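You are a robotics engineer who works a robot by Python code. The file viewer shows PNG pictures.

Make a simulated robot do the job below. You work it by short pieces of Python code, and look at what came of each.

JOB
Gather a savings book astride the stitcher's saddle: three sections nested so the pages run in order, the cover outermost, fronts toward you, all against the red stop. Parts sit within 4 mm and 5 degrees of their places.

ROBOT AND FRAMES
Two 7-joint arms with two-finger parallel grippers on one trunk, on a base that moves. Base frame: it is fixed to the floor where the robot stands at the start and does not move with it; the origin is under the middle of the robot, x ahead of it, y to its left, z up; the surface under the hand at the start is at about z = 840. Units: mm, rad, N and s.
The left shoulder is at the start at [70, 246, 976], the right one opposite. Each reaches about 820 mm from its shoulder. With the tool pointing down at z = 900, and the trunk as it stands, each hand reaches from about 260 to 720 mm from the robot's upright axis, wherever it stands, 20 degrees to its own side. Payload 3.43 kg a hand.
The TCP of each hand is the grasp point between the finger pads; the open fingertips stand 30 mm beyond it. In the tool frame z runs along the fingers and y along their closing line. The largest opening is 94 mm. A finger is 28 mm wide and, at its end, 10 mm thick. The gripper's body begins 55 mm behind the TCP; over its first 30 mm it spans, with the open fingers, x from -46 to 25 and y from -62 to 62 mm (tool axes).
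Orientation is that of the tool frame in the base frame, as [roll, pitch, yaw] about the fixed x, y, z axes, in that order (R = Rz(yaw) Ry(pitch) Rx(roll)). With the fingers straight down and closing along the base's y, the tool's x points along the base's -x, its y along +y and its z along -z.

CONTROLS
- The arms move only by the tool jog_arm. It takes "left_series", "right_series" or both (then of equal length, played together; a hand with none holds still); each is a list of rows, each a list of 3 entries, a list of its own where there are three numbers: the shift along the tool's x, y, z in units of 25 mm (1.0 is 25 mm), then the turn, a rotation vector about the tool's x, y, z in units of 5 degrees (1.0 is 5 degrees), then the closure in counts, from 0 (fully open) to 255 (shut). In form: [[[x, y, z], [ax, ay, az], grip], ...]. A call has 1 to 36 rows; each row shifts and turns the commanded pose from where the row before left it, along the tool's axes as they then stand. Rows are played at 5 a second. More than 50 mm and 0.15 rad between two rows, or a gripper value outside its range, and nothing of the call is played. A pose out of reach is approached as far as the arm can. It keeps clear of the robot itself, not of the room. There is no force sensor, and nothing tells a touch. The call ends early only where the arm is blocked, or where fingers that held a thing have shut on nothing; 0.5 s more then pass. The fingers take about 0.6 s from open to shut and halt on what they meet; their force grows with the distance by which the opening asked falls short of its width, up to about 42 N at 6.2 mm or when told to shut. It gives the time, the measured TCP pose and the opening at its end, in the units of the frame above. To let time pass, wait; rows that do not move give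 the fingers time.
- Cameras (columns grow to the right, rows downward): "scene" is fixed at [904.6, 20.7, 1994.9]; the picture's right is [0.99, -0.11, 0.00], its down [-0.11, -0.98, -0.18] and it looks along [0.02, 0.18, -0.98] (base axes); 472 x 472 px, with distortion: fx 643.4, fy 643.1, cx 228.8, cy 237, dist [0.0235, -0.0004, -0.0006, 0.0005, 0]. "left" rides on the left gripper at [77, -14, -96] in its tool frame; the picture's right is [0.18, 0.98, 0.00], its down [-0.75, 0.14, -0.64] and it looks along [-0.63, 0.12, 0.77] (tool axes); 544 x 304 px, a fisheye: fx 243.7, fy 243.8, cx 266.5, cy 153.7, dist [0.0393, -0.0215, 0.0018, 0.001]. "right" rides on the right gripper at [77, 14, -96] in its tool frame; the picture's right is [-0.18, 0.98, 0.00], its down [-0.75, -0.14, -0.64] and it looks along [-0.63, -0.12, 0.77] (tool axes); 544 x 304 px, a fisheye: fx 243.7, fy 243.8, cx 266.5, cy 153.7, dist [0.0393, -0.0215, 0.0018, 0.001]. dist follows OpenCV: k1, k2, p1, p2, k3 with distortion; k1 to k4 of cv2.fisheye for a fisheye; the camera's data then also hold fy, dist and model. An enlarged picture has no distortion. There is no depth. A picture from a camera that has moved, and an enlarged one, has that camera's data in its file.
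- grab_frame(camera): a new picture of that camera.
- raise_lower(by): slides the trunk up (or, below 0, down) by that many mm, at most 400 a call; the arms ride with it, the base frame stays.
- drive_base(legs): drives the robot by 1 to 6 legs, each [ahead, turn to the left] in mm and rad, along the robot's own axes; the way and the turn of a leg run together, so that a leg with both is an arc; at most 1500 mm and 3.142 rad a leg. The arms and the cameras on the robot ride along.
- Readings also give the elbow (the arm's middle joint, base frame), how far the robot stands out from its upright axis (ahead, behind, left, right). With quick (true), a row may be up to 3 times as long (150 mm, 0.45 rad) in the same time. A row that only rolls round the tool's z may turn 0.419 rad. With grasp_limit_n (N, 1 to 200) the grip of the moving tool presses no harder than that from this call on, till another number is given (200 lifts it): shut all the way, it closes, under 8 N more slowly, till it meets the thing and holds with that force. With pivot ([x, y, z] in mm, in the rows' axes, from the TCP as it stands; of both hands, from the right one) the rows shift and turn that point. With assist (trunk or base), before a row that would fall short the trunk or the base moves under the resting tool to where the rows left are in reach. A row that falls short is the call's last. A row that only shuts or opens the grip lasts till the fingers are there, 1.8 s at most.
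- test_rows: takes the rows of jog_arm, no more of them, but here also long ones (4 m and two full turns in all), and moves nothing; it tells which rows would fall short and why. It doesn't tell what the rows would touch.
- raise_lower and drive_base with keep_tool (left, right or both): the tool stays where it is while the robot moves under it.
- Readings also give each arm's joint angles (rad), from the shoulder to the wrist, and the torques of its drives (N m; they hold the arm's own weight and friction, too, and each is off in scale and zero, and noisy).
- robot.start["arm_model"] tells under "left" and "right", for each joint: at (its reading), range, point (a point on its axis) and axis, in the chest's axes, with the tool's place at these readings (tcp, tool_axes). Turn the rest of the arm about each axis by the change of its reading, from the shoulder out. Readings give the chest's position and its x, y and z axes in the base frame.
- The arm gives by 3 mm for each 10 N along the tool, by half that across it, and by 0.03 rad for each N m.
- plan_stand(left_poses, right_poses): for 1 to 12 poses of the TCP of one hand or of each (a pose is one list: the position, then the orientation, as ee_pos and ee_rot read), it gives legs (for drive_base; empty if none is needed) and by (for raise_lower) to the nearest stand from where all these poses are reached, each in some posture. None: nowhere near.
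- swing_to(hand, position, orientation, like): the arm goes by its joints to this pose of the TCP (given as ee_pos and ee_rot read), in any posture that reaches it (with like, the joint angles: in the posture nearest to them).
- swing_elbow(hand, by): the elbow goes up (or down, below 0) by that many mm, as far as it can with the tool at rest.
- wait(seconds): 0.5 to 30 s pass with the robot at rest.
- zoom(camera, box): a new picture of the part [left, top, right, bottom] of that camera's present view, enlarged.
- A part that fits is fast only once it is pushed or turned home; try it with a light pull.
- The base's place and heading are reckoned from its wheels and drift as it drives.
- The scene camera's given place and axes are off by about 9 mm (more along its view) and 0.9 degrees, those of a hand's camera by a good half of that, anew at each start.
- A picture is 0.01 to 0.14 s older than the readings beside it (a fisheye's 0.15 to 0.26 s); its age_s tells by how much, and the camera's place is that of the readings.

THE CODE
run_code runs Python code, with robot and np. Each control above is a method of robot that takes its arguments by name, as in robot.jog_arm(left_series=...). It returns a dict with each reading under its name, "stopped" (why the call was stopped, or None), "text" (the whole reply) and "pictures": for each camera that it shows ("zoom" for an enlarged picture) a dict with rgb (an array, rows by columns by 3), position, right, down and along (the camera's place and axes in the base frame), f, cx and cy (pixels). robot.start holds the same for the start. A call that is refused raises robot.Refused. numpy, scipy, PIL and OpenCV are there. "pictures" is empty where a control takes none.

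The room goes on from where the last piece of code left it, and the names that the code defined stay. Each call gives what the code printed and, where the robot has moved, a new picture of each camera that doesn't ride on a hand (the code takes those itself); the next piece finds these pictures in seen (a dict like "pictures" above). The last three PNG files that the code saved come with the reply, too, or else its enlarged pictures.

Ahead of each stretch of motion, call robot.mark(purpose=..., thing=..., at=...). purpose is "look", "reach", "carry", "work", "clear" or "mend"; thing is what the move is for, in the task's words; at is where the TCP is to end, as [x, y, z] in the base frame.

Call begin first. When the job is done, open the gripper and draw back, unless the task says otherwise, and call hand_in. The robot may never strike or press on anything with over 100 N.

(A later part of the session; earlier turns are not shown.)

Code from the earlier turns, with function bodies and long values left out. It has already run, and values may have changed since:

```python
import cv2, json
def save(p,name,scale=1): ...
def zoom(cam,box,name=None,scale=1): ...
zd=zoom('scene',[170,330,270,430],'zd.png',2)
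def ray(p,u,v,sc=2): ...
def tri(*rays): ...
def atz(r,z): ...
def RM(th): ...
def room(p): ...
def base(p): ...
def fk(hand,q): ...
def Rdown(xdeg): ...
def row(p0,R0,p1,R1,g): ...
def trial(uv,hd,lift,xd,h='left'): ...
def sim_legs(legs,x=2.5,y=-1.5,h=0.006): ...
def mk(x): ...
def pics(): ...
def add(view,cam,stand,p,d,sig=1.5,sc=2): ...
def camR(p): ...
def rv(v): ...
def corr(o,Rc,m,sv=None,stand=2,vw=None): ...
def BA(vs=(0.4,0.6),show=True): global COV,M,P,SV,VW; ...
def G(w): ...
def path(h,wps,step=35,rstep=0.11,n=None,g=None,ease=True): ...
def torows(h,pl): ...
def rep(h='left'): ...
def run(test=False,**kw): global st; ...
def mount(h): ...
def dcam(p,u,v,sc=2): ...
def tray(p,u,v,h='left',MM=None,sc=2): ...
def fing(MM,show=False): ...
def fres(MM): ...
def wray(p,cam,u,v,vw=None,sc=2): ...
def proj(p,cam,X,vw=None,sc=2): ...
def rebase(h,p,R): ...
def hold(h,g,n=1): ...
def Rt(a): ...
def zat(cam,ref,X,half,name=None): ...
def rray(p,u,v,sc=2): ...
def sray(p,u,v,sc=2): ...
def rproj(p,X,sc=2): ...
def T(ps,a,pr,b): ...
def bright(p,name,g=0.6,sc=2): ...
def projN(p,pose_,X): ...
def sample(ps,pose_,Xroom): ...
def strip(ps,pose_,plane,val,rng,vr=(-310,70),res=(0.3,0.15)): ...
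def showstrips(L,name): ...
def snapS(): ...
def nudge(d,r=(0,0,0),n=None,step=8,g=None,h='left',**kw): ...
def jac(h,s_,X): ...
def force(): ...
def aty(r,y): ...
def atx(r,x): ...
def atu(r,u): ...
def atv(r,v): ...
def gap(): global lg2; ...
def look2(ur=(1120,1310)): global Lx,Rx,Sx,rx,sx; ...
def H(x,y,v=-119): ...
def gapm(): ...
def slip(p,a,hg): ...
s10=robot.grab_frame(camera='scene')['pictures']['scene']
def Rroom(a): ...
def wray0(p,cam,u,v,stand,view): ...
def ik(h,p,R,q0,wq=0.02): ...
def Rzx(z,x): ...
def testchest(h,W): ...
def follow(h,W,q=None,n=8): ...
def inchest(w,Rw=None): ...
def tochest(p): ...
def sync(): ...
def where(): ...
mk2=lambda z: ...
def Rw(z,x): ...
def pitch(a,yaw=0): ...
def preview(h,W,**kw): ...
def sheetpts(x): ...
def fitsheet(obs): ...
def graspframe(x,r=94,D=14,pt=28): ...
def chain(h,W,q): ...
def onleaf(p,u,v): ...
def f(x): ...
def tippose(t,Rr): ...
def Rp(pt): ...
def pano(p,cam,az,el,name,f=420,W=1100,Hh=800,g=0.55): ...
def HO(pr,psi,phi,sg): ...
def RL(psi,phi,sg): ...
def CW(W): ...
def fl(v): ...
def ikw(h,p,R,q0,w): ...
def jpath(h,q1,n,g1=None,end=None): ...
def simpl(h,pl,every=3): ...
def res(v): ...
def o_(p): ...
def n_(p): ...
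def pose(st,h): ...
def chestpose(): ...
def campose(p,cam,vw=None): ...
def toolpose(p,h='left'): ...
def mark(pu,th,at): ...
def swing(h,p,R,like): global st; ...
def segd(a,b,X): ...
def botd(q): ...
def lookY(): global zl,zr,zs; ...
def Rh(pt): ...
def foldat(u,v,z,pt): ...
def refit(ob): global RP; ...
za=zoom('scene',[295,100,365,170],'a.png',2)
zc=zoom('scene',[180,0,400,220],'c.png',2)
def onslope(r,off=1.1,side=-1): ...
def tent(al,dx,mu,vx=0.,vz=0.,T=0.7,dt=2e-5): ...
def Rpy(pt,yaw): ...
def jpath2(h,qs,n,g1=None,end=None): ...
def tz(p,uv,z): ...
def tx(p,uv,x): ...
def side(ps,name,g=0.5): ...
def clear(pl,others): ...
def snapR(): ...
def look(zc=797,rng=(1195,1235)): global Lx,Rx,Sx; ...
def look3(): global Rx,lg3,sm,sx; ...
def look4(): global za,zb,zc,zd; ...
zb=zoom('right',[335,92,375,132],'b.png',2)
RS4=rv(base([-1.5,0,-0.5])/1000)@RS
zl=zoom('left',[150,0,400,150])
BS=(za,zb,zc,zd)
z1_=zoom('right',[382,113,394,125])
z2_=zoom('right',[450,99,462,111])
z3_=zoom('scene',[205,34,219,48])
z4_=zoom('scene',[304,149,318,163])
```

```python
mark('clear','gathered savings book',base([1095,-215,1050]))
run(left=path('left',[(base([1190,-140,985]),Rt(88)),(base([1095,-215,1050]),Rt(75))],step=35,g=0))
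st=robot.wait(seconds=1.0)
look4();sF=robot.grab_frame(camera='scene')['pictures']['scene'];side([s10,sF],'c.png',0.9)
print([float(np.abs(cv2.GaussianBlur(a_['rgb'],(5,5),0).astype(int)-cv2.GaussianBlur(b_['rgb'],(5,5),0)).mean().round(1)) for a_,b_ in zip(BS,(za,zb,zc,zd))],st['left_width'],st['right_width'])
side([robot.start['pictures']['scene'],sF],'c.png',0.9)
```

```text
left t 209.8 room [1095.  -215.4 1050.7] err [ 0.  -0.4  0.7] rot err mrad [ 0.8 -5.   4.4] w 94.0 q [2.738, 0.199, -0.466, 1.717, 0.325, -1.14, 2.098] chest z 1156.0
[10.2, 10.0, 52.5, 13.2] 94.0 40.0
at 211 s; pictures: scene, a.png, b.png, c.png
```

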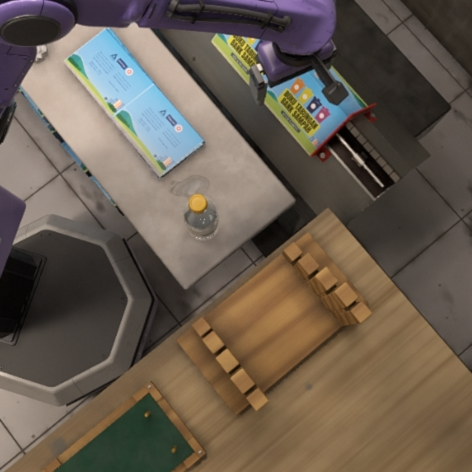

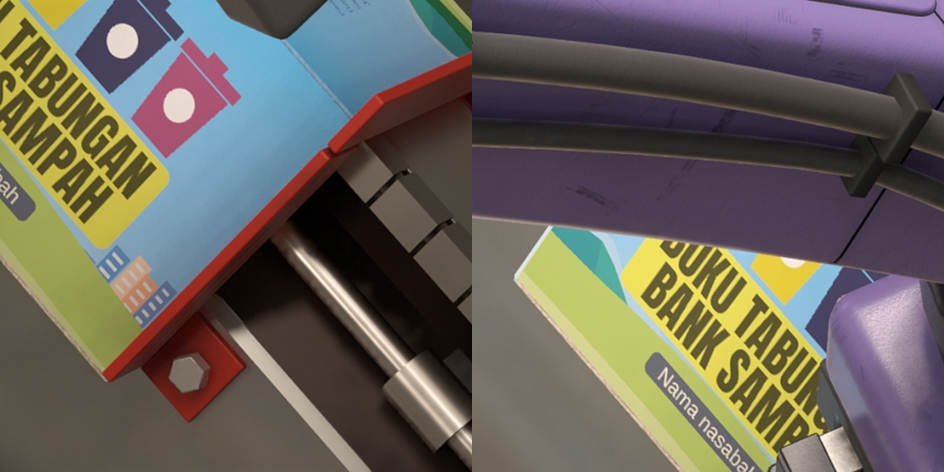

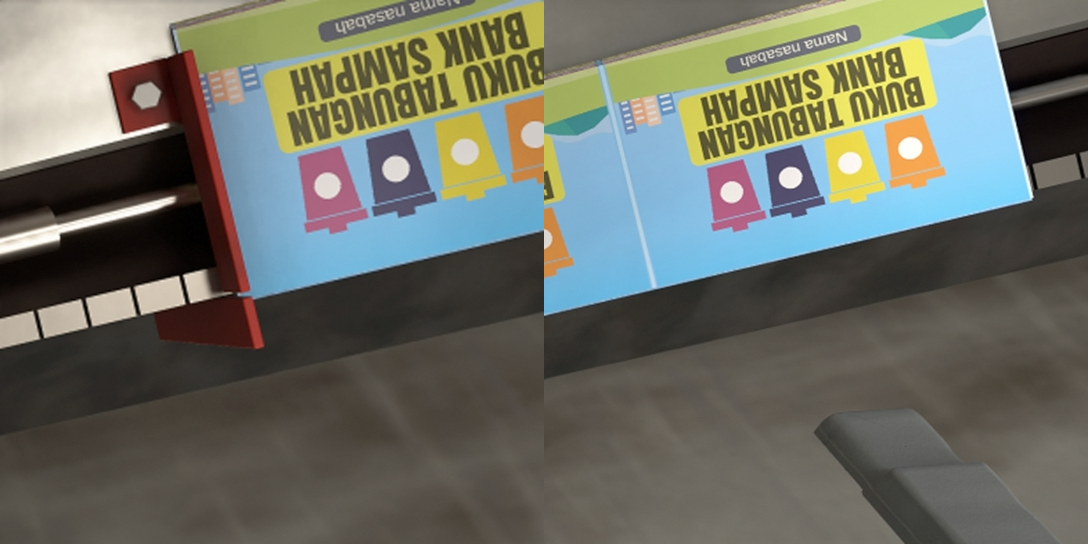

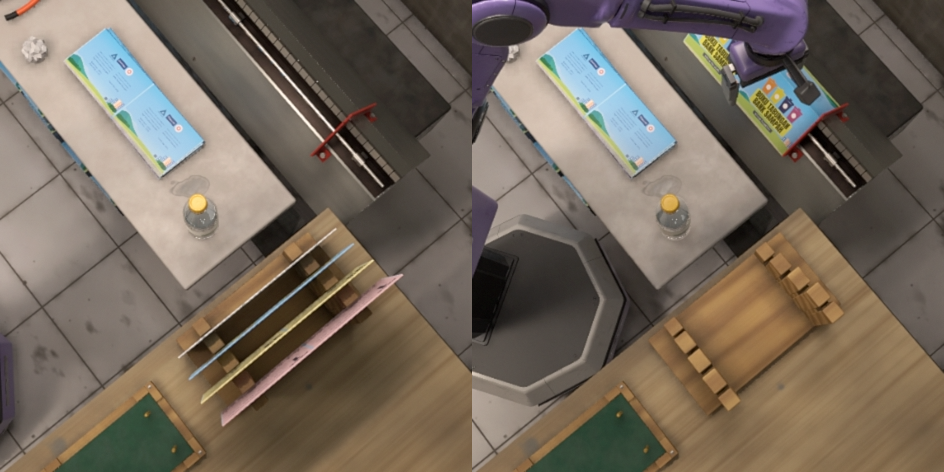

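Request:
hand_in()

```text
Handed in.
```

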